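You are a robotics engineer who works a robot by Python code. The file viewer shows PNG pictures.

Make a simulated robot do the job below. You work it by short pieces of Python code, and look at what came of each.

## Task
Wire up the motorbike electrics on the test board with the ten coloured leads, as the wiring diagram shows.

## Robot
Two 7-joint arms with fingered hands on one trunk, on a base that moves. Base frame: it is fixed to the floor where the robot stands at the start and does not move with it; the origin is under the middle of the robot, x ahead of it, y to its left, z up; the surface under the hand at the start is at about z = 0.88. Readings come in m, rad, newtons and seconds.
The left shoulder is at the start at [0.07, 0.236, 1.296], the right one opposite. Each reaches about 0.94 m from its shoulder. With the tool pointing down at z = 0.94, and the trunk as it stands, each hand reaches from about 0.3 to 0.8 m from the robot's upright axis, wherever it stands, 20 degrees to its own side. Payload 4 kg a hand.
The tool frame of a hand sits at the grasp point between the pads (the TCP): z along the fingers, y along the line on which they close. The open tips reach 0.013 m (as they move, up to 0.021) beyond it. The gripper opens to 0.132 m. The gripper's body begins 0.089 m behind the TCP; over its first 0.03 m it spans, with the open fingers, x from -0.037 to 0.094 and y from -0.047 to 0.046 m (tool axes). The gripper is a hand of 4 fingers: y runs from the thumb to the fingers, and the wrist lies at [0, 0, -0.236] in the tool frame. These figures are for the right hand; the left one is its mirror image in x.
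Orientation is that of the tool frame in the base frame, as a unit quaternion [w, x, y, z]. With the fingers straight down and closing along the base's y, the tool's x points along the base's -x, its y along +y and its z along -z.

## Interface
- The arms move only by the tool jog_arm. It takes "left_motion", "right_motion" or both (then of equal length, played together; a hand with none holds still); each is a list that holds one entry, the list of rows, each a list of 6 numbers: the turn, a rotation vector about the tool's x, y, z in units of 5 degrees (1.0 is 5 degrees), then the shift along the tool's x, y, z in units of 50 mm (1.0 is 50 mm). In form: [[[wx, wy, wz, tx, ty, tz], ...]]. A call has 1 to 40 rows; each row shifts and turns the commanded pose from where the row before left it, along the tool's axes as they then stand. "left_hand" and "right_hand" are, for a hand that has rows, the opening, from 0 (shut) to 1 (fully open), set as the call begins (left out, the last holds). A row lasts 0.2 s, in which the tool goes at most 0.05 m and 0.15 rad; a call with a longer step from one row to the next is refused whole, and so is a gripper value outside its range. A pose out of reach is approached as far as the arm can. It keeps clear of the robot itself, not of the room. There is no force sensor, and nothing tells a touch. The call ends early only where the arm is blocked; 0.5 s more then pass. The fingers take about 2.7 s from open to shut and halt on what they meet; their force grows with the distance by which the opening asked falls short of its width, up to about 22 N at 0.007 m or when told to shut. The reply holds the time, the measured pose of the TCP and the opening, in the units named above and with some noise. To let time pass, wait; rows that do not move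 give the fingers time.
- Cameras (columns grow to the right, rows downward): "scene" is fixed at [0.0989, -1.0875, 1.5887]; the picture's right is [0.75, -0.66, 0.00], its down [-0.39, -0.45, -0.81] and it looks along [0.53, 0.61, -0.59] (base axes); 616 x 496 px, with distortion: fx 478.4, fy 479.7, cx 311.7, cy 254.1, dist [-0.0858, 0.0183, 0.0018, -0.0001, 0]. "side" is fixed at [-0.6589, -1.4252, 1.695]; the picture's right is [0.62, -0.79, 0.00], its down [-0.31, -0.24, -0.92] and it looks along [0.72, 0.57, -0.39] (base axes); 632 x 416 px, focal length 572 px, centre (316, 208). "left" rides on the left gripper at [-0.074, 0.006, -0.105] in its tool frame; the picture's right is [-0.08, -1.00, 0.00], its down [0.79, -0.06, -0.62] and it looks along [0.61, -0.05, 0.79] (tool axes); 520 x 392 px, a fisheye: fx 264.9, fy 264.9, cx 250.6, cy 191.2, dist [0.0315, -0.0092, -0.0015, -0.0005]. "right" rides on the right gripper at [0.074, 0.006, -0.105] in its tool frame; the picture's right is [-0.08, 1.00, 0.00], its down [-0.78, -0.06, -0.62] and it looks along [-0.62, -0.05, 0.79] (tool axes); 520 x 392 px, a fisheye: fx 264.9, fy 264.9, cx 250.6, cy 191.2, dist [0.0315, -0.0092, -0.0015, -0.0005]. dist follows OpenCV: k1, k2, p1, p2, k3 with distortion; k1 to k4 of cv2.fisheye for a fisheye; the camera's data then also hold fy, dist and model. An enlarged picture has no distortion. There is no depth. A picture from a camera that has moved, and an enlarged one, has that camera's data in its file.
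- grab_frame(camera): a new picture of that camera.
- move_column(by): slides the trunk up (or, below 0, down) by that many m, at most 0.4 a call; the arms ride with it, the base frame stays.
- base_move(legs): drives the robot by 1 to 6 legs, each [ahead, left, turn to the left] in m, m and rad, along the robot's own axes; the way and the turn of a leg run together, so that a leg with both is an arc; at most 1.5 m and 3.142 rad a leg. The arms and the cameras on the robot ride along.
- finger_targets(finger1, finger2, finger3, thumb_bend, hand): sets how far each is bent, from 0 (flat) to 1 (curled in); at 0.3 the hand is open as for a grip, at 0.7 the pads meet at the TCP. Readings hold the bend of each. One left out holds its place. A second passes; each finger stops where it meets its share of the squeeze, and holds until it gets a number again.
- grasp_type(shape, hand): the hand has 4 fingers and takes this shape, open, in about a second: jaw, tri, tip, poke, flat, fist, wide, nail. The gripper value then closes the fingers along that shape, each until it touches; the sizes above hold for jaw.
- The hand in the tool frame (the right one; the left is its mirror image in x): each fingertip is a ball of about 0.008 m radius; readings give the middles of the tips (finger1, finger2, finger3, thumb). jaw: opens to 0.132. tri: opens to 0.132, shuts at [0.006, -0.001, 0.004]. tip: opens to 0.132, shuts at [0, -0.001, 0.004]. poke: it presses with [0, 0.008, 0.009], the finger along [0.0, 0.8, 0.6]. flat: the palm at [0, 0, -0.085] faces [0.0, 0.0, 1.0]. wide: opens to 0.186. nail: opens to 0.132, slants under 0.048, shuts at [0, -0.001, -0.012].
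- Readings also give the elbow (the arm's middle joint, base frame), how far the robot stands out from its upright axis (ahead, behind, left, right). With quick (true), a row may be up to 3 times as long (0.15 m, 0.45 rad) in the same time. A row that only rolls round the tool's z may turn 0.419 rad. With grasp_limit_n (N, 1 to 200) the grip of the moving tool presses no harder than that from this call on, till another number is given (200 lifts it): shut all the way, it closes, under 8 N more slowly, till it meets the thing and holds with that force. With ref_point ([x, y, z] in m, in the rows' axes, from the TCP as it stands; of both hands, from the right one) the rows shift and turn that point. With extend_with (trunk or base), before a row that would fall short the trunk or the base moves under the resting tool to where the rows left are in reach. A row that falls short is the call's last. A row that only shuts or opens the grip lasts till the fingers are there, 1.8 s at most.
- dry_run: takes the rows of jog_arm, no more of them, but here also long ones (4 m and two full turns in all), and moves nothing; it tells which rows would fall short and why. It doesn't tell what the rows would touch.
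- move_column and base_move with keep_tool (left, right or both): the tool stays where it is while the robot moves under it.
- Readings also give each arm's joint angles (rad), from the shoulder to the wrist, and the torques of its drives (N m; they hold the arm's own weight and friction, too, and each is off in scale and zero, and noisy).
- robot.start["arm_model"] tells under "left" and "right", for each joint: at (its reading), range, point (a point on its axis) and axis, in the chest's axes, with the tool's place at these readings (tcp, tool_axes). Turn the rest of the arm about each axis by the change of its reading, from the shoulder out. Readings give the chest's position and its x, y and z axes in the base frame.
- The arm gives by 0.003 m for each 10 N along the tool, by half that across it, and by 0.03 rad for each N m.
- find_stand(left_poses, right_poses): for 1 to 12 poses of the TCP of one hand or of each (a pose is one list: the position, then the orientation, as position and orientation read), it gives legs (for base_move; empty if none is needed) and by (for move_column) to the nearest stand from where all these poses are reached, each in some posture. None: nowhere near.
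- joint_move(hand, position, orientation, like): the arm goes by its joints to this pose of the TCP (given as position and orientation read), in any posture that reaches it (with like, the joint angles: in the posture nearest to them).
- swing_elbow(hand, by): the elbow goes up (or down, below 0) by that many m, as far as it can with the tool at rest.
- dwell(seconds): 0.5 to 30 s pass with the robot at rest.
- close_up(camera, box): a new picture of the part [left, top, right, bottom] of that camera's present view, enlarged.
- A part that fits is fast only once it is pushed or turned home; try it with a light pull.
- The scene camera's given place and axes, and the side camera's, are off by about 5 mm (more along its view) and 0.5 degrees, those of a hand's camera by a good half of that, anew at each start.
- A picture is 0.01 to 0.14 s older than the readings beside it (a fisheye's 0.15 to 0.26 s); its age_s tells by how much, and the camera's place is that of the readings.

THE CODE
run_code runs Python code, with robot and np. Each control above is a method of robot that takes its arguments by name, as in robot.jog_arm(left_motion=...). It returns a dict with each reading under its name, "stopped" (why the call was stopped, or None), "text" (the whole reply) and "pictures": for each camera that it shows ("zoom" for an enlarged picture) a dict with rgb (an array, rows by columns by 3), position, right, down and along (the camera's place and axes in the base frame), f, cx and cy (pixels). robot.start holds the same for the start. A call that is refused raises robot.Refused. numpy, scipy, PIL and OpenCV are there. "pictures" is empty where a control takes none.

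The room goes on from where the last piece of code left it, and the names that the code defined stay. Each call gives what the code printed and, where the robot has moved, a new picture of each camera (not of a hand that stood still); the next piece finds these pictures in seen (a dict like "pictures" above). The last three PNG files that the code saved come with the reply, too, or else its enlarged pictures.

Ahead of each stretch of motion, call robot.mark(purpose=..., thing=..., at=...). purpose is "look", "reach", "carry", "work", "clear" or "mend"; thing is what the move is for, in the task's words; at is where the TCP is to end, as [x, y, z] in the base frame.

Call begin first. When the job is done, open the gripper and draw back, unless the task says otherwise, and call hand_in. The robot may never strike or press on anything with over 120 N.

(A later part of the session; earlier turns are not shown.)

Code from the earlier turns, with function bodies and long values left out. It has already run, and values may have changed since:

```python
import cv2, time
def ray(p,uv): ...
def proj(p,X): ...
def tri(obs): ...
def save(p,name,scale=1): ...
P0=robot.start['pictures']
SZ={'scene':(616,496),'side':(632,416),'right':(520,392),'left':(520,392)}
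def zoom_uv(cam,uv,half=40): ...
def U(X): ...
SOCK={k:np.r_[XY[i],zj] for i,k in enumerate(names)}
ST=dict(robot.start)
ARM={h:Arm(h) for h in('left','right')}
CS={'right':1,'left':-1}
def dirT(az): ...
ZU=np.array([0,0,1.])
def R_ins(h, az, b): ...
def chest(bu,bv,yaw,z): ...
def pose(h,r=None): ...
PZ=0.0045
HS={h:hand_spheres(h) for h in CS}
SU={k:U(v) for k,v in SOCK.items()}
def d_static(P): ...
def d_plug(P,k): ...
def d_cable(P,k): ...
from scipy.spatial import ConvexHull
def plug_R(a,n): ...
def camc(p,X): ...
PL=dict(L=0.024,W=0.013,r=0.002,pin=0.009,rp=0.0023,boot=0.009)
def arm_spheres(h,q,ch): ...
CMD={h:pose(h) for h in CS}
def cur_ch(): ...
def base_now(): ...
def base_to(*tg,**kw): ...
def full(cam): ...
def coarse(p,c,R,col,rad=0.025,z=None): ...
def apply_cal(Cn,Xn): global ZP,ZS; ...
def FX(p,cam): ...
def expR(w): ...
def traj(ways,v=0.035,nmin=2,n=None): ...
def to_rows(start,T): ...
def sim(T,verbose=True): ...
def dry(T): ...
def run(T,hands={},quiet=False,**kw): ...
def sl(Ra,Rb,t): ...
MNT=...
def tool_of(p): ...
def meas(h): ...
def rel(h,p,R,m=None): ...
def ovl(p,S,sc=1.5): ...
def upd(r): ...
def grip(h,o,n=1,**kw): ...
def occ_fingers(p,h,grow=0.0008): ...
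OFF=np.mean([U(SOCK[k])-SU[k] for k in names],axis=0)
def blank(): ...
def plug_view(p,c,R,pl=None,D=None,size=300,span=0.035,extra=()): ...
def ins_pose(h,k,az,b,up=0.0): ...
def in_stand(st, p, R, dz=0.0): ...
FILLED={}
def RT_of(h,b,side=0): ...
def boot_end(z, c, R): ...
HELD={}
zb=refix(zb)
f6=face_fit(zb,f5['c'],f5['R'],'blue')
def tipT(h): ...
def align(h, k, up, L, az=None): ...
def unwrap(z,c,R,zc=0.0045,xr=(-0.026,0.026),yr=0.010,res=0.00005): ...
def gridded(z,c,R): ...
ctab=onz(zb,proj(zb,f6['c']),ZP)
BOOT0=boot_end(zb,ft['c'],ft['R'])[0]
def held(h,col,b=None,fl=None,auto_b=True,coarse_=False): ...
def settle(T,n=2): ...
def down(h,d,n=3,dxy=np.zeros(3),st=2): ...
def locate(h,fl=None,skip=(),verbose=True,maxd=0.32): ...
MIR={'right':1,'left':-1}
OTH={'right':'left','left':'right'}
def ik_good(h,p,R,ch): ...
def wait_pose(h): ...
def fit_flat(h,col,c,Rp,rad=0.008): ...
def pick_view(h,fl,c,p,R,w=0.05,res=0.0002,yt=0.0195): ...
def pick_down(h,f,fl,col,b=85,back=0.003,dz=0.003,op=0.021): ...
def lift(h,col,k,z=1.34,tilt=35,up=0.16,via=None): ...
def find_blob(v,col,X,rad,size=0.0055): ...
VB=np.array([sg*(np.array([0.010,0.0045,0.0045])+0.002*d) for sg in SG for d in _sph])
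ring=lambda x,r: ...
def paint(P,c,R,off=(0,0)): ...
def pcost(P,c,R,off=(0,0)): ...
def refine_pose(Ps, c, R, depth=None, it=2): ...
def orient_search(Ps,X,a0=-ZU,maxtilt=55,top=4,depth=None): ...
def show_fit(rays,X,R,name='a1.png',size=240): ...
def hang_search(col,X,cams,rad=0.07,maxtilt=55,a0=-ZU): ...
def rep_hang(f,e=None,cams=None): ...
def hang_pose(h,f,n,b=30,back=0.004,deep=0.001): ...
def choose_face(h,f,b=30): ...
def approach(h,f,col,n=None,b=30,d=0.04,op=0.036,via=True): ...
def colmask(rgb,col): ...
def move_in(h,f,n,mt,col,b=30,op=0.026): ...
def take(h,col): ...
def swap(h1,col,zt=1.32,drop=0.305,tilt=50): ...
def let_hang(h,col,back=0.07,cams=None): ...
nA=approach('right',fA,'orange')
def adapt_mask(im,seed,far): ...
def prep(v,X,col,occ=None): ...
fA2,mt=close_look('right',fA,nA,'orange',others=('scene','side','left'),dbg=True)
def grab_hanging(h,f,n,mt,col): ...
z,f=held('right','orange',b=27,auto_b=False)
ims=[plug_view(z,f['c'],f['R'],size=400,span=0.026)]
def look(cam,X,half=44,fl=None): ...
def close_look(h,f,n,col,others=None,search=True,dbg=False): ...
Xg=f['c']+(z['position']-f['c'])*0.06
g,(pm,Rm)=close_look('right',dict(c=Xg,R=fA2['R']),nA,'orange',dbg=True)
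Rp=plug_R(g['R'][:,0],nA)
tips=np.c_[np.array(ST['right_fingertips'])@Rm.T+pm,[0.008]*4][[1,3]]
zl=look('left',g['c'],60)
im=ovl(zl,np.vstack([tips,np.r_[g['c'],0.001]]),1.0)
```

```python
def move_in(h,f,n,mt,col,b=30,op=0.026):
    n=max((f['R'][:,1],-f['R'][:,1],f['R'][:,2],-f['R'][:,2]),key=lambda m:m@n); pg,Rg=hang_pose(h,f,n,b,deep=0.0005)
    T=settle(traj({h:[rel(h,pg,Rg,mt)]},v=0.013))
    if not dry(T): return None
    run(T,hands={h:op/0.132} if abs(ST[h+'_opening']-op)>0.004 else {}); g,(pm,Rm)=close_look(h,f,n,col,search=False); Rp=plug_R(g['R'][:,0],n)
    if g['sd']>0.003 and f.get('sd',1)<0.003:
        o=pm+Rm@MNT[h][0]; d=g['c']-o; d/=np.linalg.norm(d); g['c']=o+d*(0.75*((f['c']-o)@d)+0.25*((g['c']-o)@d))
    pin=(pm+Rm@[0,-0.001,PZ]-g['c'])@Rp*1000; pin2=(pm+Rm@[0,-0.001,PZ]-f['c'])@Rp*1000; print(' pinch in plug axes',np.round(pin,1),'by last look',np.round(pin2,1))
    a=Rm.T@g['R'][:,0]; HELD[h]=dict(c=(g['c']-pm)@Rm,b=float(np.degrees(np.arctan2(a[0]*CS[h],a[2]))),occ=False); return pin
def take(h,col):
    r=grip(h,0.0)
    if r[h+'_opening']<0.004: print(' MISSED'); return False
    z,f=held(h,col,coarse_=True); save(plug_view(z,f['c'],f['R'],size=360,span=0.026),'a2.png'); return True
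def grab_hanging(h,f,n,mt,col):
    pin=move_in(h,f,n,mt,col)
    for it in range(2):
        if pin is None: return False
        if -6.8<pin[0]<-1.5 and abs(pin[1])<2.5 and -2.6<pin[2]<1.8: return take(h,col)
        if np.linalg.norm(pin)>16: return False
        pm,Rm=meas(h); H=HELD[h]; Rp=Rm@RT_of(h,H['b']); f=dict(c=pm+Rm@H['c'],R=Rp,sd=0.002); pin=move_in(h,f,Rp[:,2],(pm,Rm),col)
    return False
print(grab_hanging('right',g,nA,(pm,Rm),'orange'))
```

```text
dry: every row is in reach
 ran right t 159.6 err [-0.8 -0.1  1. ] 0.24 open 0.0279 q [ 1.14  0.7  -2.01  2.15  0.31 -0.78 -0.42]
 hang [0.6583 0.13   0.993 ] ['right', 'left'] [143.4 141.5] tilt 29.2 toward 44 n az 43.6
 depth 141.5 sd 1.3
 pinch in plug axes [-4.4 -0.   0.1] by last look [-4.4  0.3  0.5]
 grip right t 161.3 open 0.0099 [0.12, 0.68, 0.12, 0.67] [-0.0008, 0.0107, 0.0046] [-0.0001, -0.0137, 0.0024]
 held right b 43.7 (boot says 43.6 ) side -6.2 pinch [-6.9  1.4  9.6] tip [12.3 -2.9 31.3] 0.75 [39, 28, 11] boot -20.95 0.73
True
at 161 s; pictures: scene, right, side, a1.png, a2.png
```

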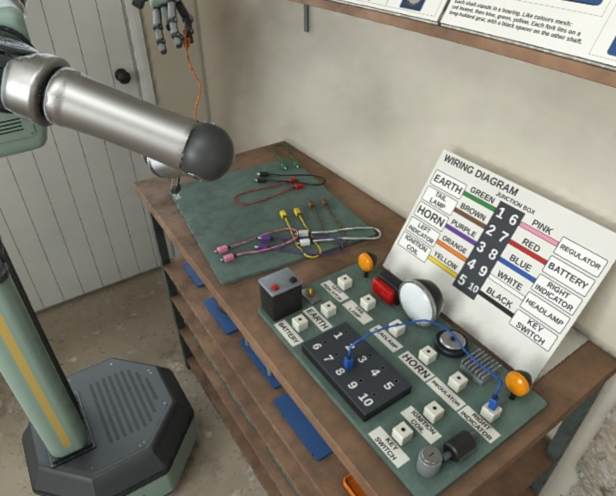

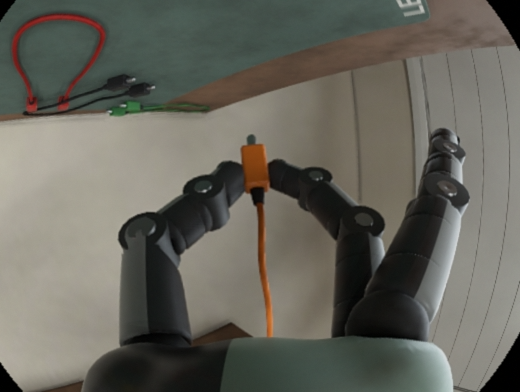

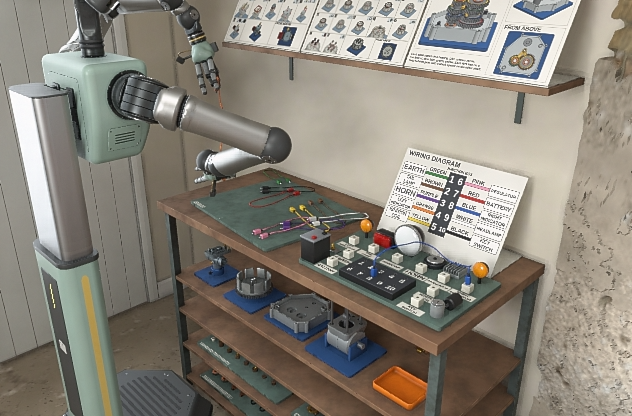

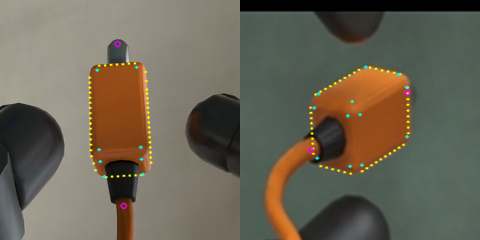

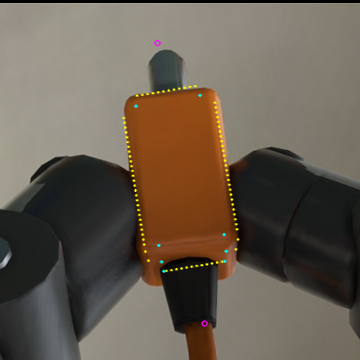

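```python
def line_fit(z,c,R,wy=0.0022,wx=0.003,slopes=np.radians(np.arange(-6,6.1,0.4)),x_lo=-0.008,dbg=False):
    im,xs,ys=unwrap(z,c,R,xr=(-0.012,0.017),yr=0.0105,res=0.00005); g=cv2.GaussianBlur(im.astype(np.float32),(0,0),1.2)
    gy=np.linalg.norm(g[:,4:]-g[:,:-4],axis=2); gy=np.pad(gy,((0,0),(2,2))); gy=np.sqrt(np.minimum(gy,40)); rows=np.where((xs>x_lo)&(xs<0.0093))[0][::3]; out=[]
    for sg in (-1,1):
        offs=sg*(0.0065+np.arange(-wy,wy,0.00005)); S=np.array([cv2.remap(gy,((offs[None]+np.tan(s)*xs[rows][:,None]-ys[0])/0.00005).astype(np.float32),np.repeat(rows[:,None],len(offs),1).astype(np.float32),cv2.INTER_LINEAR).mean(0) for s in slopes]); out.append((offs,S))
    tot=out[0][1].max(1)+out[1][1].max(1); i=int(np.argmax(tot)); e=[]; sl_=[]; qual=[]
    for offs,S in out:
        lo,hi=max(0,i-3),min(len(slopes),i+4); pr=S[lo:hi].max(0); base=np.percentile(pr,20); pk=[j for j in range(1,len(pr)-1) if pr[j]>=pr[j-1] and pr[j]>pr[j+1] and pr[j]-base>0.55*(pr.max()-base)]
        jm=int(np.argmax(pr)); pk=[j for j in pk if j-jm<14] or [jm]; j=max(pk); a=np.arange(max(0,j-3),min(len(pr),j+4)); w=np.clip(pr[a]-pr[j]*0.85,0,None); e.append((offs[a]*w).sum()/w.sum()); sl_.append(slopes[lo+int(np.argmax(S[lo:hi,j]))]); qual.append(round(float(pr[j]/max(base,0.3)),1))
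    s=np.mean(sl_); yc=np.mean(e); k=(e[1]-e[0]+np.tan(sl_[1])*0.003-np.tan(sl_[0])*0.003)/PL['W']
    gx=np.linalg.norm(g[4:]-g[:-4],axis=2); gx=np.sqrt(np.minimum(np.pad(gx,((2,2),(0,0))),40)); yy=np.linspace(-0.004,0.004,41); xo=0.012+np.arange(-wx,wx,0.00005)
    pr=cv2.remap(gx,np.repeat(((yc+np.tan(s)*0.012+yy-ys[0])/0.00005)[:,None],len(xo),1).astype(np.float32),((xs[0]-(xo[None]-np.tan(s)*yy[:,None]))/0.00005).astype(np.float32),cv2.INTER_LINEAR).mean(0)
    base=np.percentile(pr,20); jm=int(np.argmax(pr)); pk=[j for j in range(1,len(pr)-1) if pr[j]>=pr[j-1] and pr[j]>pr[j+1] and pr[j]-base>0.7*(pr.max()-base) and j-jm<14] or [jm]; j=max(pk); a=np.arange(max(0,j-3),min(len(pr),j+4)); w=np.clip(pr[a]-pr[j]*0.85,0,None); xf=(xo[a]*w).sum()/w.sum(); qual.append(round(float(pr[j]/max(base,0.3)),1))
    o=z['position']; Pf=c+R@[xf,yc+np.tan(s)*xf,0.0045]; Pf=o+(Pf-o)/k; R2=expR(R[:,2]*s)@R
    v=Pf-o; v/=np.linalg.norm(v); x_sil=0.010+0.002/np.sqrt(1-(v@R2[:,0])**2)
    return dict(c=Pf-R2@[x_sil,0,0.0045],R=R2,k=k,qual=qual)
def held(h,col,b=None,fl=None,auto_b=True,coarse_=False,show=None):
    fl=fl or full(h); pm,Rm=tool_of(fl); H=HELD[h]; b0=H['b'] if b is None else b; c=pm+Rm@H['c']; R=Rm@RT_of(h,b0,H.get('side',0)); z=look(h,c-R[:,0]*0.004,54,fl); o=z['position']; d0=np.linalg.norm(c-o)
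    xl=0.001 if H.get('occ') else -0.008
    if coarse_: c,_=coarse(z,c,R,col,0.005)
    f=line_fit(z,c,R,x_lo=xl); f=line_fit(z,f['c'],f['R'],wy=0.001,wx=0.001,slopes=np.radians(np.arange(-1.6,1.7,0.2)),x_lo=xl); be,q=boot_end(z,f['c'],f['R']); bb=b0
    if q>0.25:
        th=np.arcsin(np.clip((f['c']-o)@f['R'][:,0]/np.linalg.norm(f['c']-o),-1,1)); slope=(0.032*np.sin(th)+0.003*np.cos(th))/np.cos(th); db=np.clip(-(be-BOOT0)/slope,-0.12,0.12); bb+=np.degrees(db)
        if auto_b:
            piv=f['c']+f['R']@[0.008,0,0.0045]; dR=expR(-f['R'][:,1]*db*0.8); f=line_fit(z,piv+dR@(f['c']-piv),dR@f['R'],wy=0.0008,wx=0.0008,slopes=np.radians(np.arange(-1.2,1.3,0.2)),x_lo=xl)
    RT_=Rm.T@f['R']; cT=(f['c']-pm)@Rm; side=np.degrees(np.arcsin(RT_[1,0])); b=round(float(np.degrees(np.arctan2(RT_[0,0]*CS[h],RT_[2,0]))),1)
    H.update(c=cT,b=b,side=side,R=RT_); pin=(np.array([0,-0.001,PZ])-cT)@RT_*1000
    print(' held',h,'b',b,'(boot',round(bb,1),') side',round(side,1),'pinch',np.round(pin,1),'tip',np.round(tipT(h)*1000,1),'dd',round((np.linalg.norm(f['c']-o)-d0)*1000,1),f['qual'],'boot',round(be*1000,2),round(q,2)); return z,f
ft=line_fit(zb,ctab,f6['R']); ft=line_fit(zb,ft['c'],ft['R'],wy=0.001,wx=0.001); print(U(ft['c']),ZP,ft['qual'],boot_end(zb,ft['c'],ft['R']))
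Rn=RT_of('right',30); HELD['right']=dict(c=np.array([0,-0.001,PZ])+Rn[:,0]*0.0044,b=30,occ=False)
ims=[]
for h in ('right','left'):
    z,f=held(h,'orange',coarse_=True); z,f=held(h,'orange'); ims.append(gridded(z,f['c'],f['R']))
save(cv2.resize(np.hstack(ims),None,fx=0.55,fy=0.55,interpolation=cv2.INTER_AREA),'a1.png')
```

```text
[0.7042 0.1136 0.898 ] 0.8969052457876759 [3.9, 3.7, 3.5] (np.float64(-0.02004999999999983), 1.051897692680359)
 held right b 31.7 (boot 32.1 ) side -5.3 pinch [-4.6  1.2  0.9] tip [12.7 -2.1 26.8] dd 0.8 [1.6, 1.9, 2.0] boot -20.6 0.69
 held right b 32.6 (boot 32.8 ) side -5.7 pinch [-4.7  1.4  1.3] tip [12.8 -2.2 26.9] dd 0.3 [1.7, 1.9, 1.9] boot -20.25 0.77
 held left b 32.3 (boot 32.6 ) side -4.0 pinch [-4.2 -0.7  1.5] tip [-12.2  -2.1  26.6] dd 1.7 [2.2, 2.1, 2.2] boot -20.3 1.85
 held left b 33.2 (boot 33.5 ) side -4.0 pinch [-4.3 -0.7  1.7] tip [-12.4  -2.1  26.5] dd 0.1 [2.1, 2.0, 2.2] boot -20.25 1.84
at 161 s; pictures: a1.png
```

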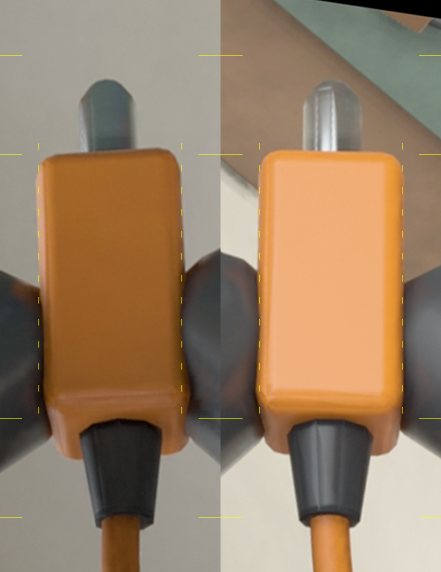

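```python
z,f=held('right','orange',auto_b=False); c,R=f['c'],f['R']
im,xs,ys=unwrap(z,c,R,xr=(-0.012,0.017),yr=0.0105,res=0.00005); g=cv2.GaussianBlur(im.astype(np.float32),(0,0),1.2); gy=np.sqrt(np.minimum(np.linalg.norm(g[:,4:]-g[:,:-4],axis=2),40))
save(np.hstack([im[:,2:-2],np.dstack([(gy*40).astype(np.uint8)]*3)]),'a1.png'); print(z['f'],z['rgb'].mean())
```

```text
held right b 32.6 (boot 33.4 ) side -5.8 pinch [-4.8  1.4  1.6] tip [12.6 -2.2 27.1] dd 0.3 [2.1, 2.1, 2.8] boot -20.15 0.76
1241.8 99.79745069033531
at 161 s; pictures: a1.png
```

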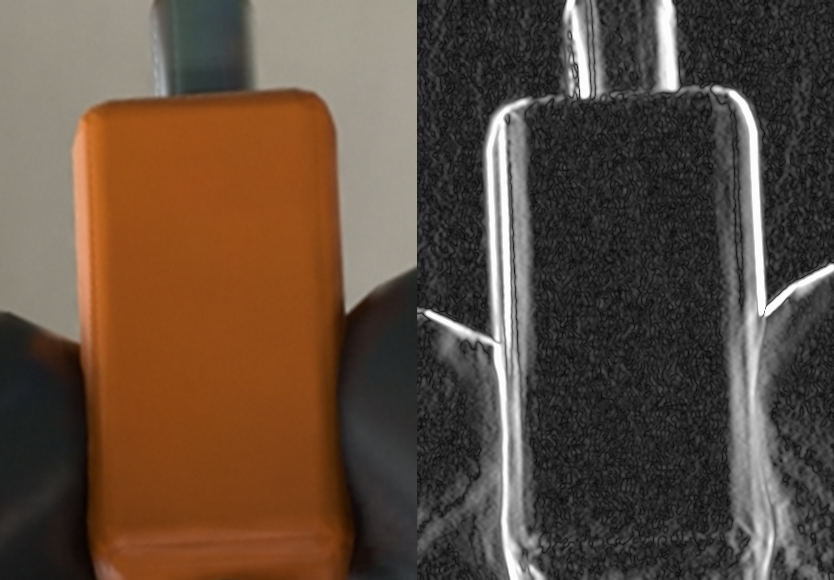

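```python
for h in CS: HELD[h]['occ']=True
ims=[]
for h in ('right','left'):
    z,f=held(h,'orange',b=31); z,f=held(h,'orange'); ims.append(gridded(z,f['c'],f['R']))
save(cv2.resize(np.hstack(ims),None,fx=0.45,fy=0.45,interpolation=cv2.INTER_AREA),'a1.png')
def clear_table(h,k,b,done,azs):
    out=[]
    for az in azs:
        p,R=ins_pose(h,k,az,b,-0.001); P=U(HS[h][:,:3]@R.T+p)-OFF; r=HS[h][:,3]; far=np.linalg.norm(HS[h][:,:3],axis=1)>0.025
        st=(d_static(P)-r)[far].min(); cam=U(p+ZU*0.012+R@MNT[h][0])-OFF; Ls=np.linspace(cam,SU[k],30)[:-3]
        pl=min([1]+[(d_plug(P,j)-r).min() for j in done]); cb=min([1]+[(d_cable(P,j)-r).min() for j in done]); vw=min([d_static(Ls[:-3]).min()]+[d_plug(Ls,j).min() for j in done])
        out.append((az,st,pl,cb,vw))
    return np.array(out)
def show_clear(h,k,b,done):
    azs=np.arange(-90,51,10) if h=='left' else np.arange(-50,91,10); t=clear_table(h,k,b,done,azs)
    print(h,k); print('  az  ',' '.join(f'{x:4.0f}' for x in t[:,0]))
    for n,i in (('stat',1),('plug',2),('cabl',3),('view',4)): print(' ',n,' '.join(f'{min(x*1000,99):4.0f}' for x in t[:,i]))
show_clear('left','LEFT',32,list(FILLED)); show_clear('right','4',32,list(FILLED))
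```

```text
held right b 30.9 (boot 30.8 ) side -2.8 pinch [-3.4  0.8 -1.3] tip [13.6 -1.4 24.8] dd -3.1 [3.5, 3.2, 2.2] boot -19.85 0.91
 held right b 30.8 (boot 30.7 ) side -2.7 pinch [-4.   0.9 -0.3] tip [13.1 -1.3 25.8] dd 1.1 [4.0, 3.3, 2.3] boot -19.85 0.91
 held left b 31.8 (boot 32.0 ) side -3.3 pinch [-3.7 -0.6  0.5] tip [-12.6  -1.8  25.8] dd -1.2 [2.6, 2.5, 2.2] boot -20.2 1.9
 held left b 32.3 (boot 32.5 ) side -3.3 pinch [-4.  -0.6  0.9] tip [-12.5  -1.8  26.1] dd 0.5 [2.6, 2.7, 2.2] boot -20.1 1.93
left LEFT
  az    -90  -80  -70  -60  -50  -40  -30  -20  -10    0   10   20   30   40   50
  stat   -6    1    7   14    8    7    4   -5   -5   -5    1   12    8   -9  -11
  plug   99   99   99   99   99   99   99   99   99   99   99   99   99   99   99
  cabl   99   99   99   99   99   99   99   99   99   99   99   99   99   99   95
  view   22   22   21   20   20   20   21   19   17   17   20   21   20   20   20
right 4
  az    -50  -40  -30  -20  -10    0   10   20   30   40   50   60   70   80   90
  stat   19   19   11    7    7    7    7    7    7    7    9   12   14   14   12
  plug   33   39   38   32   25   19   12    8    6    8   12   18   22   27   31
  cabl   16   19   19   12    7    2   -2   -5   -5    1   -1    4   13   24   35
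  view   15    7    5   11   17   17   17   17   17   17   17   17   17   17   17
at 161 s; pictures: a1.png
```

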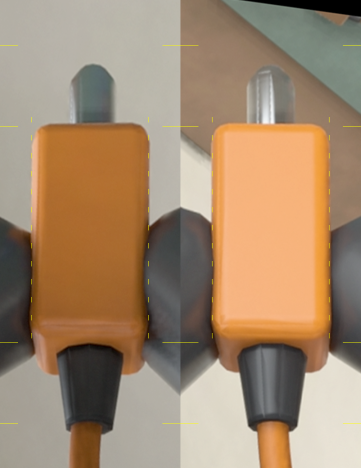

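```python
def find_board_stand(tl,tr,cz=1.38,bus=(0.06,0.14),bvs=None,yaws=(-30,-15,0,15,30),verbose=True):
    vm=(U(SOCK[tl[0]])[1]+U(SOCK[tr[0]])[1])/2; res=[]
    for bu in bus:
        for yaw_ in yaws:
            for dv in (-0.1,0,0.1):
                bv=vm-np.tan(np.radians(yaw_))*(0.66-bu)+dv; ch_=chest(bu,bv,yaw_,cz); ms=[]
                for h,(k,az) in (('left',tl),('right',tr)):
                    for up in (0.0,0.17):
                        ms.append(ik_good(h,*ins_pose(h,k,az,HELD[h]['b'] if h in HELD else 31,up),ch_)[0])
                        if ms[-1]<0: break
                    if ms[-1]<0: break
                res.append((min(min(ms),0.33)-0.002*abs(yaw_)+0.1*(bv+0.6),round(min(ms),2),bu,round(bv,2),yaw_))
    res.sort(key=lambda t:-t[0])
    if verbose: print([r[1:] for r in res[:4]])
    return res[0][2:]
def carry(col,tl,tr,stand,up=0.19,side=0.06):
    tg={'left':in_stand(stand,*ins_pose('left',tl[0],tl[1],HELD['left']['b'],up)),'right':in_stand(stand,*ins_pose('right',tr[0],tr[1],HELD['right']['b'],up))}; st=base_now()
    d=tg['left'][0]-tg['right'][0]; n=np.linalg.norm(d)
    if n<0.25:
        e=dirT(st[2]+90)*(0.25-n)/2; tg={'left':(tg['left'][0]+e,tg['left'][1]),'right':(tg['right'][0]-e,tg['right'][1])}
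    T=traj({h:[((CMD[h][0]+tg[h][0])/2-dirT(st[2]+90)*MIR[h]*side,sl(CMD[h][1],tg[h][1],0.5)),tg[h]] for h in CS},v=0.035); rep,pair=sim(T)
    span=max(np.linalg.norm(a[0]-b[0]) for a,b in zip(T['left'],T['right'])); print(' span',round(span,3))
    if not(dry(T) and pair>0.015 and span<0.365 and min(rep[h][2] for h in CS)>0.01): return False
    robot.mark(purpose='carry',thing=col+' lead',at=[float(x) for x in SOCK[tl[0]]+ZU*0.017]); run(T)
    b=base_now(); mid=(min(b[0],stand[0])-0.02,(b[1]+stand[1])/2,(b[2]+stand[2])/2); base_to(mid,stand); return True
TL,TR=('LEFT',-60),('4',-15); stand=find_board_stand(TL,TR)
carry('orange',TL,TR,stand)
```

```text
[(np.float64(0.34), 0.06, np.float64(-0.1), -30), (np.float64(0.41), 0.14, np.float64(-0.15), -30), (np.float64(0.31), 0.06, np.float64(-0.29), -15), (np.float64(0.41), 0.06, np.float64(-0.2), -30)]
 sim right jm,arm,hand,err [ 0.344 -0.001  0.026  0.   ] [ 1.57  0.49 -1.49  1.05 -1.12 -0.18  0.23]
 sim left jm,arm,hand,err [0.27  0.028 0.032 0.   ] [ 1.65  0.37 -1.67  1.22 -1.   -0.09  0.32]
 sim rows 17 pair 0.061
 span 0.319
 dry: every row is in reach
 ran right t 165.2 err [-8.1 -2.  -1.6] 0.7 open 0.01 q [ 1.72  0.49 -1.8   1.12 -0.99 -0.01  0.39]
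 ran left t 165.2 err [-7.   0.9  2.9] 0.36 open 0.0085 q [ 1.8   0.36 -1.94  1.29 -0.84  0.05  0.48]
base [  0.059  -0.096 -29.692] None t 168.2
at 168 s; pictures: scene, right, left, side
```

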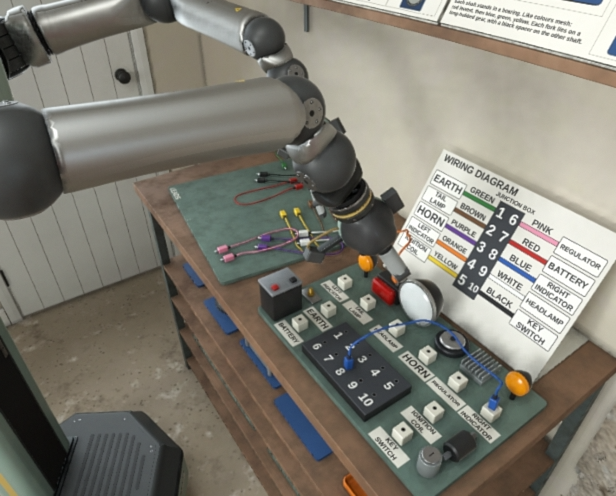

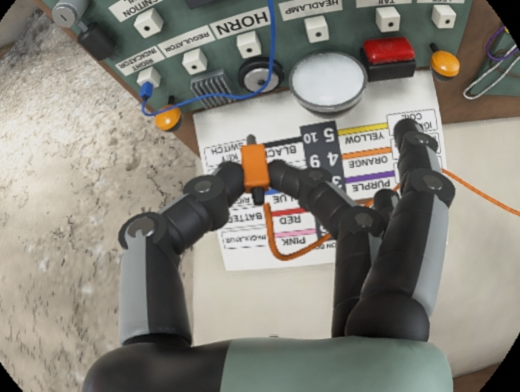

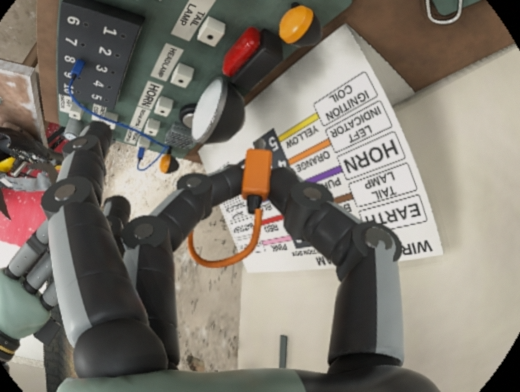

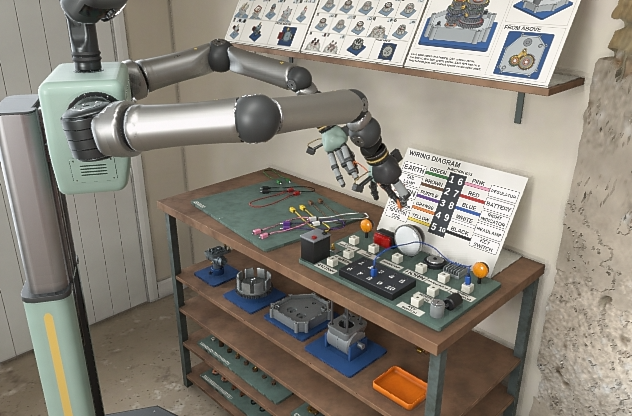

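```python
ch_=chest(0.174,0.094,-0.07,1.38); S=arm_spheres('right',np.array([1.72,0.49,-1.8,1.12,-0.99,-0.01,0.39]),ch_); print(np.round(np.c_[U(S[:,:3]),S[:,3],d_static(U(S[:,:3])-OFF)-S[:,3]][-5:],3))
a=P0['side']['rgb'].astype(int); b_=full('side')['rgb'].astype(int); d=np.abs(a-b_).max(2)
print('shelf/posters diff',np.percentile(d[0:90,330:600],[50,99]),'diagram diff',np.percentile(d[150:270,420:530],[50,99]))
save(np.hstack([P0['side']['rgb'][0:130,200:600],b_[0:130,200:600].astype(np.uint8)]),'a1.png',1.3)
```

```text
[[ 0.679 -0.212  1.414  0.048  0.132]
 [ 0.721 -0.189  1.411  0.047  0.091]
 [ 0.763 -0.166  1.408  0.045  0.05 ]
 [ 0.805 -0.143  1.405  0.044  0.009]
 [ 0.843 -0.132  1.338  0.05   0.019]]
shelf/posters diff [ 2. 25.] diagram diff [ 4. 33.]
at 169 s; pictures: a1.png
```

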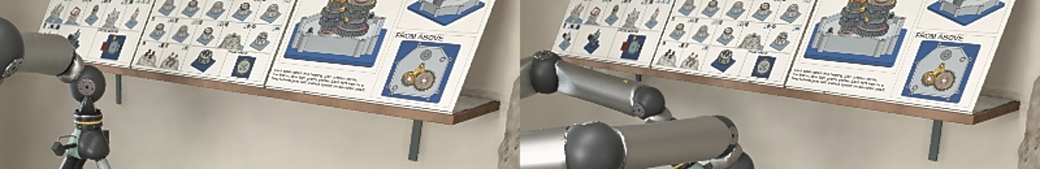

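```python
def go(ways,v=0.035,st=0,hands={},minpair=0.015,minhand=0.0,minarm=0.025,n=None,quiet=True):
    T=traj(ways,v=v,n=n); T=settle(T,st) if st else T; rep,pair=sim(T,not quiet)
    ok=pair>minpair and all(rep[h][1]>minarm and rep[h][2]>minhand for h in T)
    if not ok: print(' NOT CLEAR',{h:np.round(rep[h],3) for h in T},round(pair,3)); return None
    if not dry_q(T): return None
    return run(T,hands=hands,quiet=quiet)
def dry_q(T):
    n=len(next(iter(T.values()))); k=int(np.ceil(n/40)); idx=sorted(set(list(range(n-1,-1,-k))))
    r=robot.dry_run(**{h+'_motion':[to_rows(CMD[h],[T[h][i] for i in idx])] for h in T}); ok=r['text'].startswith('every row')
    if not ok: print(' dry:',' | '.join(l for l in r['text'].split('\n') if 'fingertips' not in l))
    return ok
def flat_spares(h):
    if max(ST[h+'_bend'][0],ST[h+'_bend'][2])>0.05: upd(robot.finger_targets(finger1=0.0,finger3=0.0,hand=h))
def status(h,k,col,refit=True,name='a1.png',skip=True,**kw):
    L=locate(h,skip=(k,) if skip else (),verbose=False)
    if refit: z,f=held(h,col,fl=L['fl'],**kw)
    H=HELD[h]; tip=L['p']+L['R']@tipT(h); a=L['R']@H['R'][:,0]; hz=L['R'][:,2]*[1,1,0]; hz/=np.linalg.norm(hz); d=tip-SOCK[k]; lat=np.cross(ZU,hz)
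    L.update(fwd=d@hz*1000,lat=d@lat*1000,up=d[2]*1000,tilt=np.degrees(np.arccos(-a[2])),hz=hz,a=a)
    print(f"  {k}: fwd {L['fwd']:.1f} lat {L['lat']:.1f} up {L['up']:.1f} tilt f{np.degrees(a@hz):.1f} l{np.degrees(a@lat):.1f} holes {len(L['ob'])} F {force(h):.1f}")
    z=L['corr'](look(h,L['fl']['position']+(L['p']+L['R']@(H['c']+H['R'][:,0]*0.004)-L['corr'](L['fl'])['position']),56,L['fl']))
    L['im']=plug_view(z,L['p']+L['R']@H['c'],L['R']@H['R'],size=300,span=0.028,extra=[(SOCK[k],(0,255,0))]); LOG.append(L['im']); save(np.hstack(LOG[-4:]),name); return L
TQ0={}; LOG=[]
def force(h):
    if h not in TQ0: return 0.0
    ch=cur_ch(); x,R,P,A=ARM[h].fk(np.array(ST[h+'_joint angles'])); J=np.cross(A,x-P)@ch[1].T; w=1/np.array([1.0,0.8,0.6,0.5,0.12,0.12,0.1])
    d=np.array(ST[h+'_joint torques'])-TQ0[h]; F=np.linalg.solve((J*w[:,None]).T@(J*w[:,None])+np.eye(3)*0.02,-(J*w[:,None]).T@(d*w)); return float(F[2])
def nominal(h,k,az,up):
    R=R_ins(h,az,HELD[h]['b']); return SOCK[k]+ZU*up-R@tipT(h),R
def lower_both(first,tg,col,up2=0.08,shift=None):
    for h in CS: flat_spares(h)
    o=OTH[first]; w={first:[rel(first,*nominal(first,*tg[first],0.022),pose(first))]}; p,R=nominal(o,*tg[o],up2)
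    w[o]=[rel(o,p+(0 if shift is None else shift),R,pose(o))]
    return go(w,v=0.03,st=2,quiet=False)
def hover(h,k,col,az=None,up=0.003):
    TQ0.pop(h,None); L=status(h,k,col,skip=False); tg=align(h,k,up,L,az)
    if go({h:[tg]},v=0.012,st=2,minhand=-0.004) is None: return None
    TQ0[h]=np.array(ST[h+'_joint torques']); return status(h,k,col)
TG={'left':TL,'right':TR}
if lower_both('left',TG,'orange'): L=hover('left','LEFT','orange')
```

```text
sim left jm,arm,hand,err [0.565 0.146 0.014 0.   ] [ 1.27  0.3  -1.48  1.05 -0.84 -0.3   0.02]
 sim right jm,arm,hand,err [0.468 0.262 0.095 0.   ] [ 1.39  0.52 -1.49  1.04 -0.95 -0.24  0.16]
 sim rows 10 pair 0.057
 ran left t 173.4 err [-0.6  1.6 -1.8] 0.21 open 0.105 q [ 1.53  0.27 -2.02  1.14 -0.61 -0.07  0.4 ]
 ran right t 173.4 err [-1.8  0.2  2.5] 0.3 open 0.1034 q [ 1.55  0.52 -1.82  1.13 -0.83 -0.11  0.36]
 held left b 30.9 (boot 30.6 ) side -4.2 pinch [-3.  -0.7 -0.4] tip [-12.7  -2.   24.9] dd -1.5 [1.9, 2.9, 2.3] boot -19.4 1.59
  LEFT: fwd 0.4 lat -0.9 up 20.9 tilt f1.3 l4.2 holes 5 F 0.0
 held left b 30.4 (boot 30.3 ) side -4.9 pinch [-2.9 -0.8 -0.6] tip [-12.6  -2.2  24.8] dd -0.2 [3.1, 2.7, 2.6] boot -19.7 1.58
  LEFT: fwd -0.8 lat 1.1 up 5.1 tilt f0.7 l1.0 holes 1 F 0.0
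at 175 s; pictures: scene, right, left, side, a1.png
```

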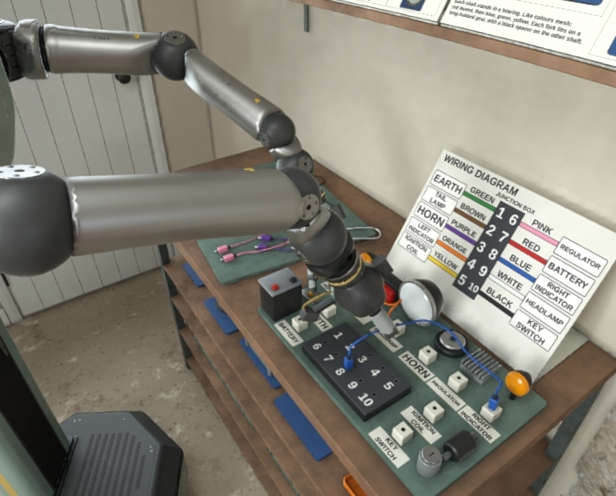

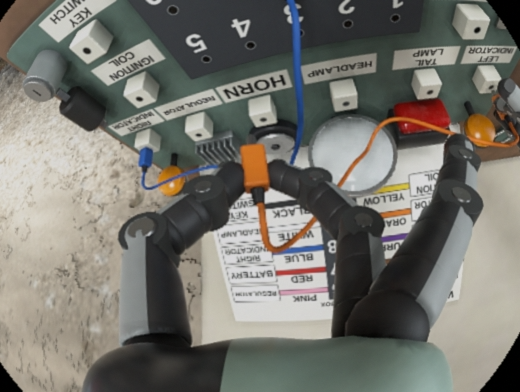

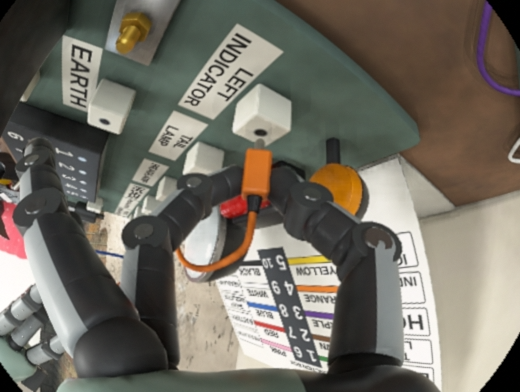

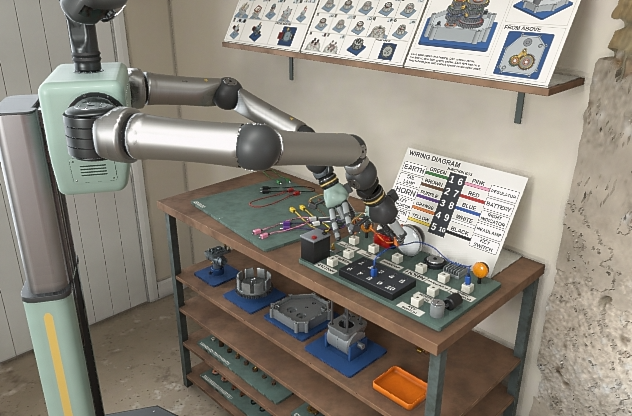

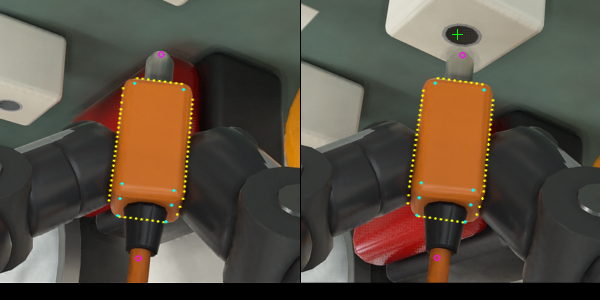

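```python
def boot_side(z,c,R):
    im,xs,ys=unwrap(z,c,R,zc=0.0,xr=(-0.0195,-0.0165),yr=0.007); g=np.log(cv2.GaussianBlur(im.astype(np.float32),(0,0),1.2)+10); gy=np.pad(np.linalg.norm(g[:,4:]-g[:,:-4],axis=2),((0,0),(2,2))); gy=np.sqrt(np.minimum(gy,0.6)).mean(0)
    best=max(((np.interp(y0-r,ys,gy)+np.interp(y0+r,ys,gy)+min(np.interp(y0-r,ys,gy),np.interp(y0+r,ys,gy)),y0,r) for y0 in np.arange(-0.002,0.002,0.00005) for r in np.arange(0.0027,0.0035,0.00005))); return best[1],best[0]/3
def held(h,col,b=None,fl=None,auto_b=True,coarse_=False,verbose=True):
    fl=fl or full(h); pm,Rm=tool_of(fl); H=HELD[h]; b0=H['b'] if b is None else b; c=pm+Rm@H['c']; R=Rm@RT_of(h,b0,H.get('side',0)); z=look(h,c-R[:,0]*0.004,54,fl); o=z['position']; d0=np.linalg.norm(c-o); xl=0.001
    if coarse_: c,_=coarse(z,c,R,col,0.005)
    f=line_fit(z,c,R,x_lo=xl,slopes=np.radians(np.arange(-5,5.1,0.5) if coarse_ else np.arange(-2,2.1,0.4)))
    yb,qb=boot_side(z,f['c'],f['R'])
    if qb>0.3: piv=f['c']+f['R']@[0.005,0,0]; dR=expR(f['R'][:,2]*(-yb/0.023)); f=dict(c=piv+dR@(f['c']-piv),R=dR@f['R'])
    sl0=np.array([0.0]) if qb>0.3 else np.radians(np.arange(-1.2,1.3,0.2))
    f=line_fit(z,f['c'],f['R'],wy=0.001,wx=0.001,slopes=sl0,x_lo=xl); be,q=boot_end(z,f['c'],f['R']); bb=b0
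    if q>0.25:
        th=np.arcsin(np.clip((f['c']-o)@f['R'][:,0]/np.linalg.norm(f['c']-o),-1,1)); slope=(0.032*np.sin(th)+0.003*np.cos(th))/np.cos(th); db=np.clip(-(be-BOOT0)/slope,-0.1,0.1); bb+=np.degrees(db)
        if auto_b:
            piv=f['c']+f['R']@[0.008,0,0.0045]; dR=expR(-f['R'][:,1]*db*0.7); f=line_fit(z,piv+dR@(f['c']-piv),dR@f['R'],wy=0.0008,wx=0.0008,slopes=sl0,x_lo=xl)
    RT_=Rm.T@f['R']; cT=(f['c']-pm)@Rm; side=np.degrees(np.arcsin(RT_[1,0])); b=round(float(np.degrees(np.arctan2(RT_[0,0]*CS[h],RT_[2,0]))),1)
    H.update(c=cT,b=b,side=side,R=RT_); pin=(np.array([0,-0.001,PZ])-cT)@RT_*1000
    if verbose: print(f" held {h} b {b} side {side:.1f} pinch {np.round(pin,1)} tip {np.round(tipT(h)*1000,1)} dd {(np.linalg.norm(f['c']-o)-d0)*1000:.1f} q {f['qual']} {qb:.1f} {q:.1f}")
    return z,f
BOOT0=-0.0200
L=status('left','LEFT','orange',skip=False); L=status('left','LEFT','orange',skip=False); print([o[0] for o in L['ob']])
```

```text
held left b 29.7 side -3.4 pinch [-2.6 -0.7 -1.2] tip [-12.8  -1.7  24.4] dd -0.6 q [3.2, 5.4, 2.6] 0.7 1.6
  LEFT: fwd -0.1 lat 0.1 up 4.6 tilt f1.5 l-0.5 holes 2 F 0.0
 held left b 29.3 side -3.5 pinch [-2.7 -0.7 -1.1] tip [-12.5  -1.8  24.6] dd 0.1 q [3.3, 5.7, 2.7] 0.7 1.7
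  LEFT: fwd 0.2 lat 0.1 up 4.5 tilt f1.9 l-0.3 holes 2 F 0.0
['LEFT', 'EARTH']
at 175 s; pictures: a1.png
```

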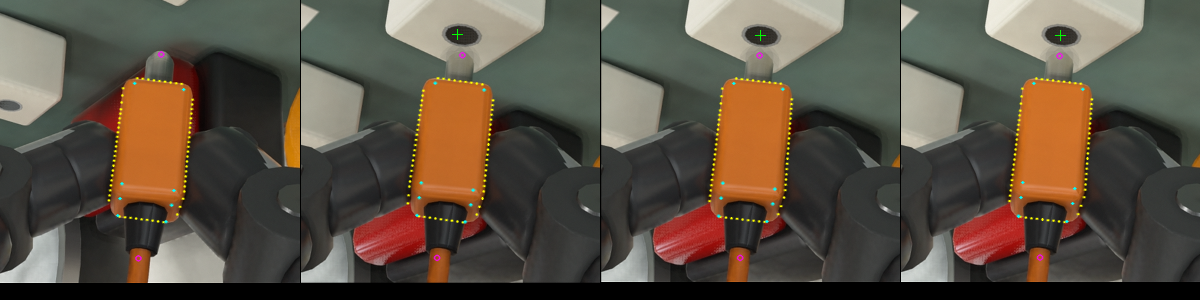

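```python
def enter(h,k,col,L):
    robot.mark(purpose='work',thing=f'{col} plug into socket {k}',at=[float(x) for x in L['p']-ZU*(0.009+L['up']/1000)])
    us=[u for u in (0.002,-0.0003,-0.003,-0.0055) if u<L['up']/1000-0.0005]
    run(settle({h:[align(h,k,u,L) for u in us]}),quiet=True); L=status(h,k,col); L['cmd']=-5.5; return L
def press(h,k,col,L,d=0.0105):
    down(h,d,n=4); return status(h,k,col)
L=enter('left','LEFT','orange',L)
if L['up']<-1.3 and abs(L['lat'])<1.5 and abs(L['fwd'])<2: L=press('left','LEFT','orange',L)
```

```text
held left b 29.6 side -3.7 pinch [-2.5 -0.7 -0.8] tip [-12.3  -1.9  24.5] dd 0.2 q [3.4, 5.3, 2.1] 0.7 1.6
  LEFT: fwd 0.5 lat -0.5 up -2.7 tilt f-0.5 l0.2 holes 1 F 4.3
 held left b 30.4 side -3.5 pinch [-2.4 -0.8 -0.3] tip [-12.   -1.6  24.5] dd 0.4 q [3.2, 3.3, 2.1] 0.7 1.7
  LEFT: fwd 0.7 lat -0.0 up -9.3 tilt f-1.1 l-0.1 holes 1 F 10.7
at 177 s; pictures: scene, left, side, a1.png
```

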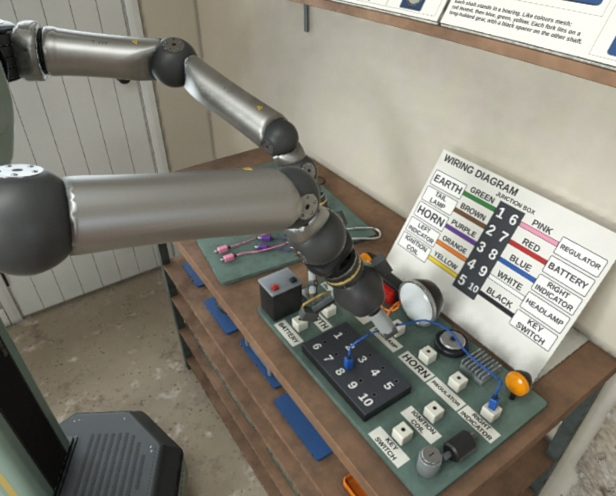

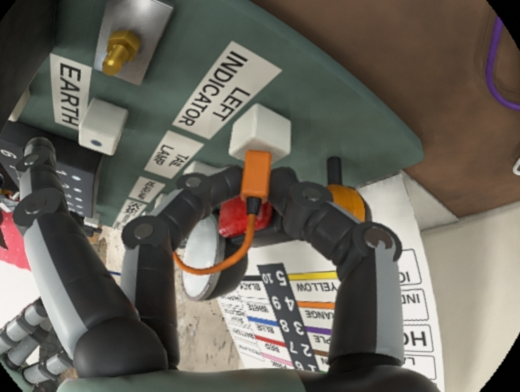

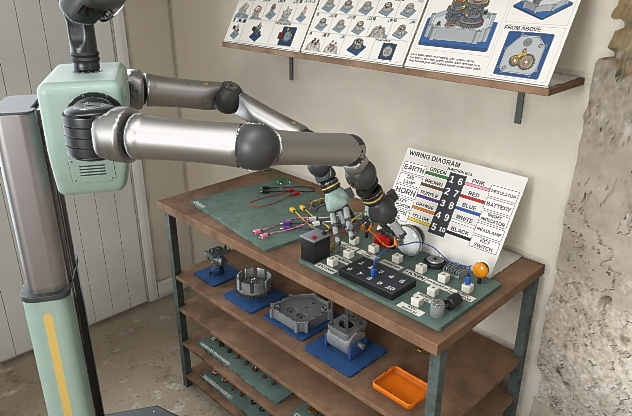

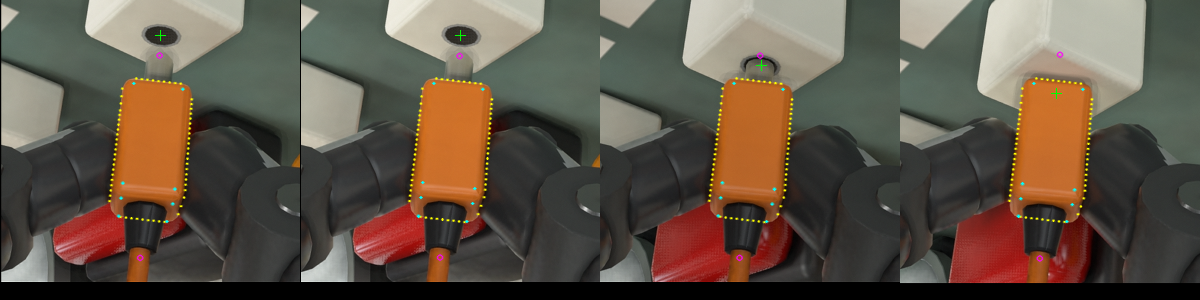

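```python
def seat_and_pull(h,k,col,extra=0.0012):
    if extra>0: down(h,extra,n=1,st=0)
    F=force(h); print('  pressed',round(F,1))
    down(h,-(max(F,8)+3.5)*0.00040,n=2); return status(h,k,col)
def release(h,k,col,L,back=0.07,up=0.15,side=0.04,op=0.024):
    p,R=CMD[h]; hz=L['hz']; end=p-hz*back+ZU*up-dirT(base_now()[2]+90)*MIR[h]*side
    robot.mark(purpose='clear',thing=f'{col} plug in socket {k}',at=[float(x) for x in end])
    grip(h,op/0.132); FILLED[k]=col; HELD.pop(h); TQ0.pop(h,None)
    return go({h:[(p-hz*0.022+ZU*0.022,R),(end,R)]},v=0.028,st=1,minhand=-0.004,minpair=0.005)
L=seat_and_pull('left','LEFT','orange')
if L['up']<-8.4: release('left','LEFT','orange',L)
```

```text
pressed 12.7
 held left b 31.5 side -3.4 pinch [-2.9 -0.7  0.1] tip [-12.4  -1.7  24.9] dd 0.5 q [3.3, 3.4, 1.7] 0.7 1.7
  LEFT: fwd 0.7 lat -0.3 up -9.7 tilt f-2.4 l-0.5 holes 1 F 4.4
 grip left t 179.9 open 0.0259 [0.01, 0.62, 0.01, 0.62] [0.0009, 0.02, 0.0044] [-0.0003, -0.0223, 0.0036]
at 183 s; pictures: scene, left, side, a1.png
```

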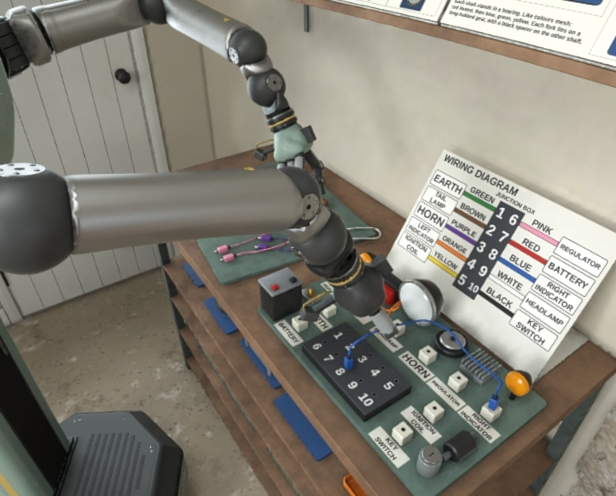

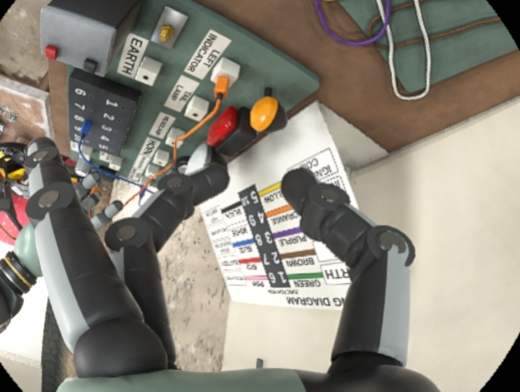

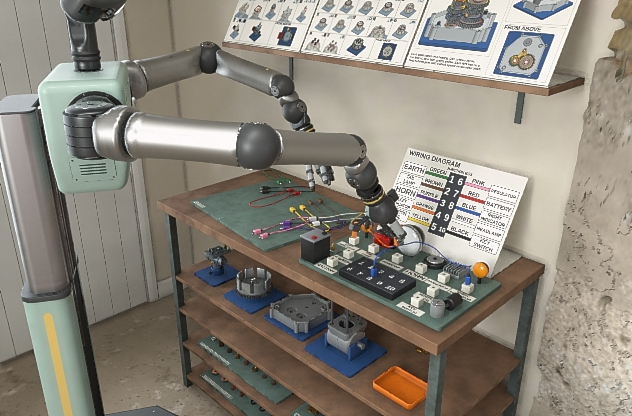

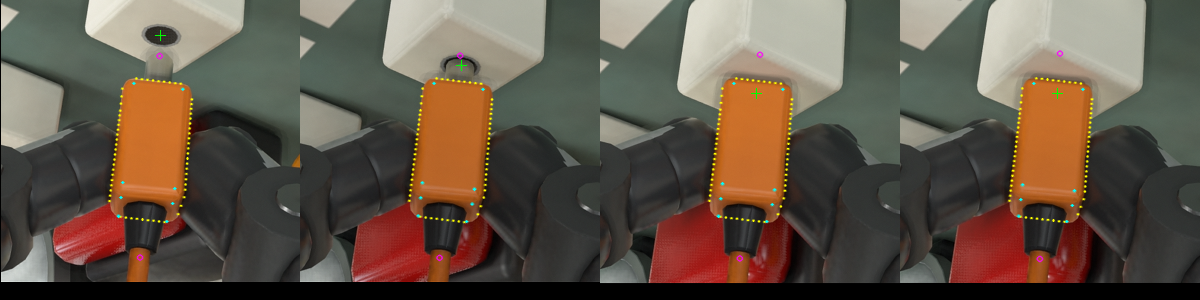

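```python
import inspect, types
names=[k for k,v in list(globals().items()) if isinstance(v,types.FunctionType)]
print({k:np.round(U(v),3).tolist() for k,v in SOCK.items()}); print(FILLED, HELD, TG, MIR, CS)
save(np.hstack([full('scene')['rgb'],cv2.resize(full('side')['rgb'],(754,496))]),'a1.png'); save(np.hstack([full('left')['rgb'],full('right')['rgb']]),'a2.png')
```

```text
{'1': [0.646, -0.56, 0.917], '2': [0.646, -0.596, 0.917], '3': [0.646, -0.632, 0.917], '4': [0.646, -0.668, 0.917], '5': [0.647, -0.704, 0.917], '6': [0.596, -0.56, 0.917], '7': [0.596, -0.596, 0.917], '8': [0.596, -0.632, 0.917], '9': [0.596, -0.668, 0.917], '10': [0.597, -0.704, 0.917], 'LEFT': [0.741, -0.432, 0.917], 'TAIL': [0.741, -0.512, 0.917], 'HEAD': [0.741, -0.602, 0.917], 'HORN': [0.741, -0.687, 0.917], 'REG': [0.742, -0.762, 0.917], 'RIGHT': [0.742, -0.837, 0.917], 'IGN': [0.662, -0.782, 0.917], 'KEY': [0.592, -0.782, 0.917], 'EARTH': [0.661, -0.482, 0.917], 'BATT': [0.591, -0.482, 0.917]}
{'8': 'blue', 'RIGHT': 'blue', 'LEFT': 'orange'} {'right': {'c': array([ 0.0023, -0.0003,  0.0078]), 'b': 30.8, 'occ': True, 'side': np.float64(-2.6967410626917947), 'R': array([[ 0.5111, -0.0242,  0.8592],
       [-0.047 , -0.9989, -0.0001],
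       [ 0.8582, -0.0404, -0.5117]])}} {'left': ('LEFT', -60), 'right': ('4', -15)} {'right': 1, 'left': -1} {'right': 1, 'left': -1}
at 183 s; pictures: a1.png, a2.png
```

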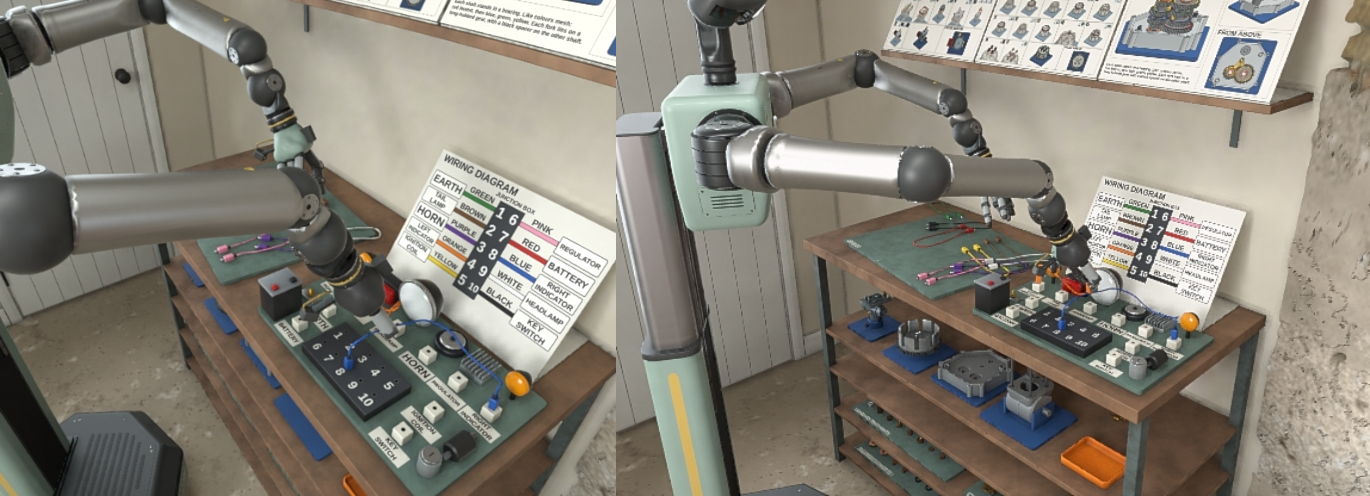

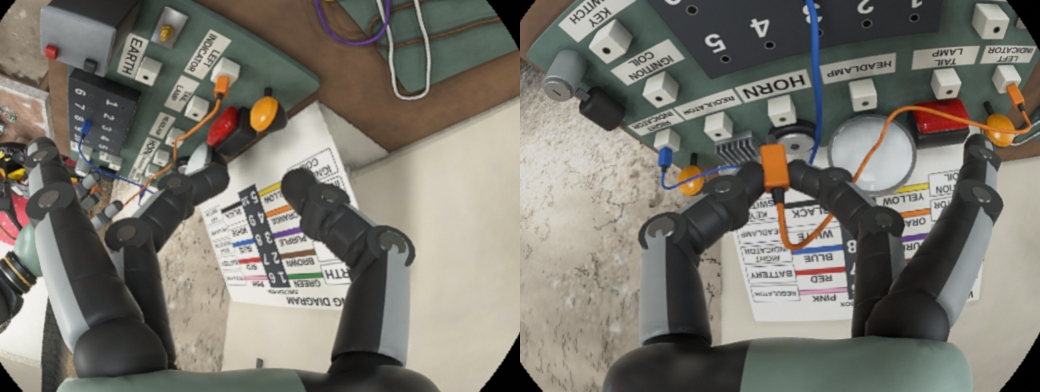

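```python
robot.mark(purpose='carry',thing='orange plug to socket 4',at=[float(x) for x in SOCK['4']+ZU*0.017])
L=status('right','4','orange',skip=False)
r=go({'right':[align('right','4',0.020,L,-15)]},v=0.025,st=2,quiet=False)
L=status('right','4','orange',skip=False)
```

```text
Traceback (most recent call last):
  File "code123", line 2, in <module>
    L=status('right','4','orange',skip=False)
  File "code112", line 16, in status
    L=locate(h,skip=(k,) if skip else (),verbose=False)
  File "code76", line 4, in locate
    for k in sorted(names,key=lambda k:np.linalg.norm(SOCK[k]-fl['position'])):
             ~~~~~~^^^^^^^^^^^^^^^^^^^^^^^^^^^^^^^^^^^^^^^^^^^^^^^^^^^^^^^^^^^
  File "code76", line 4, in <lambda>
    for k in sorted(names,key=lambda k:np.linalg.norm(SOCK[k]-fl['position'])):
                                                      ~~~~^^^
KeyError: 'cu'
at 183 s; pictures: none, as the robot has not moved
```

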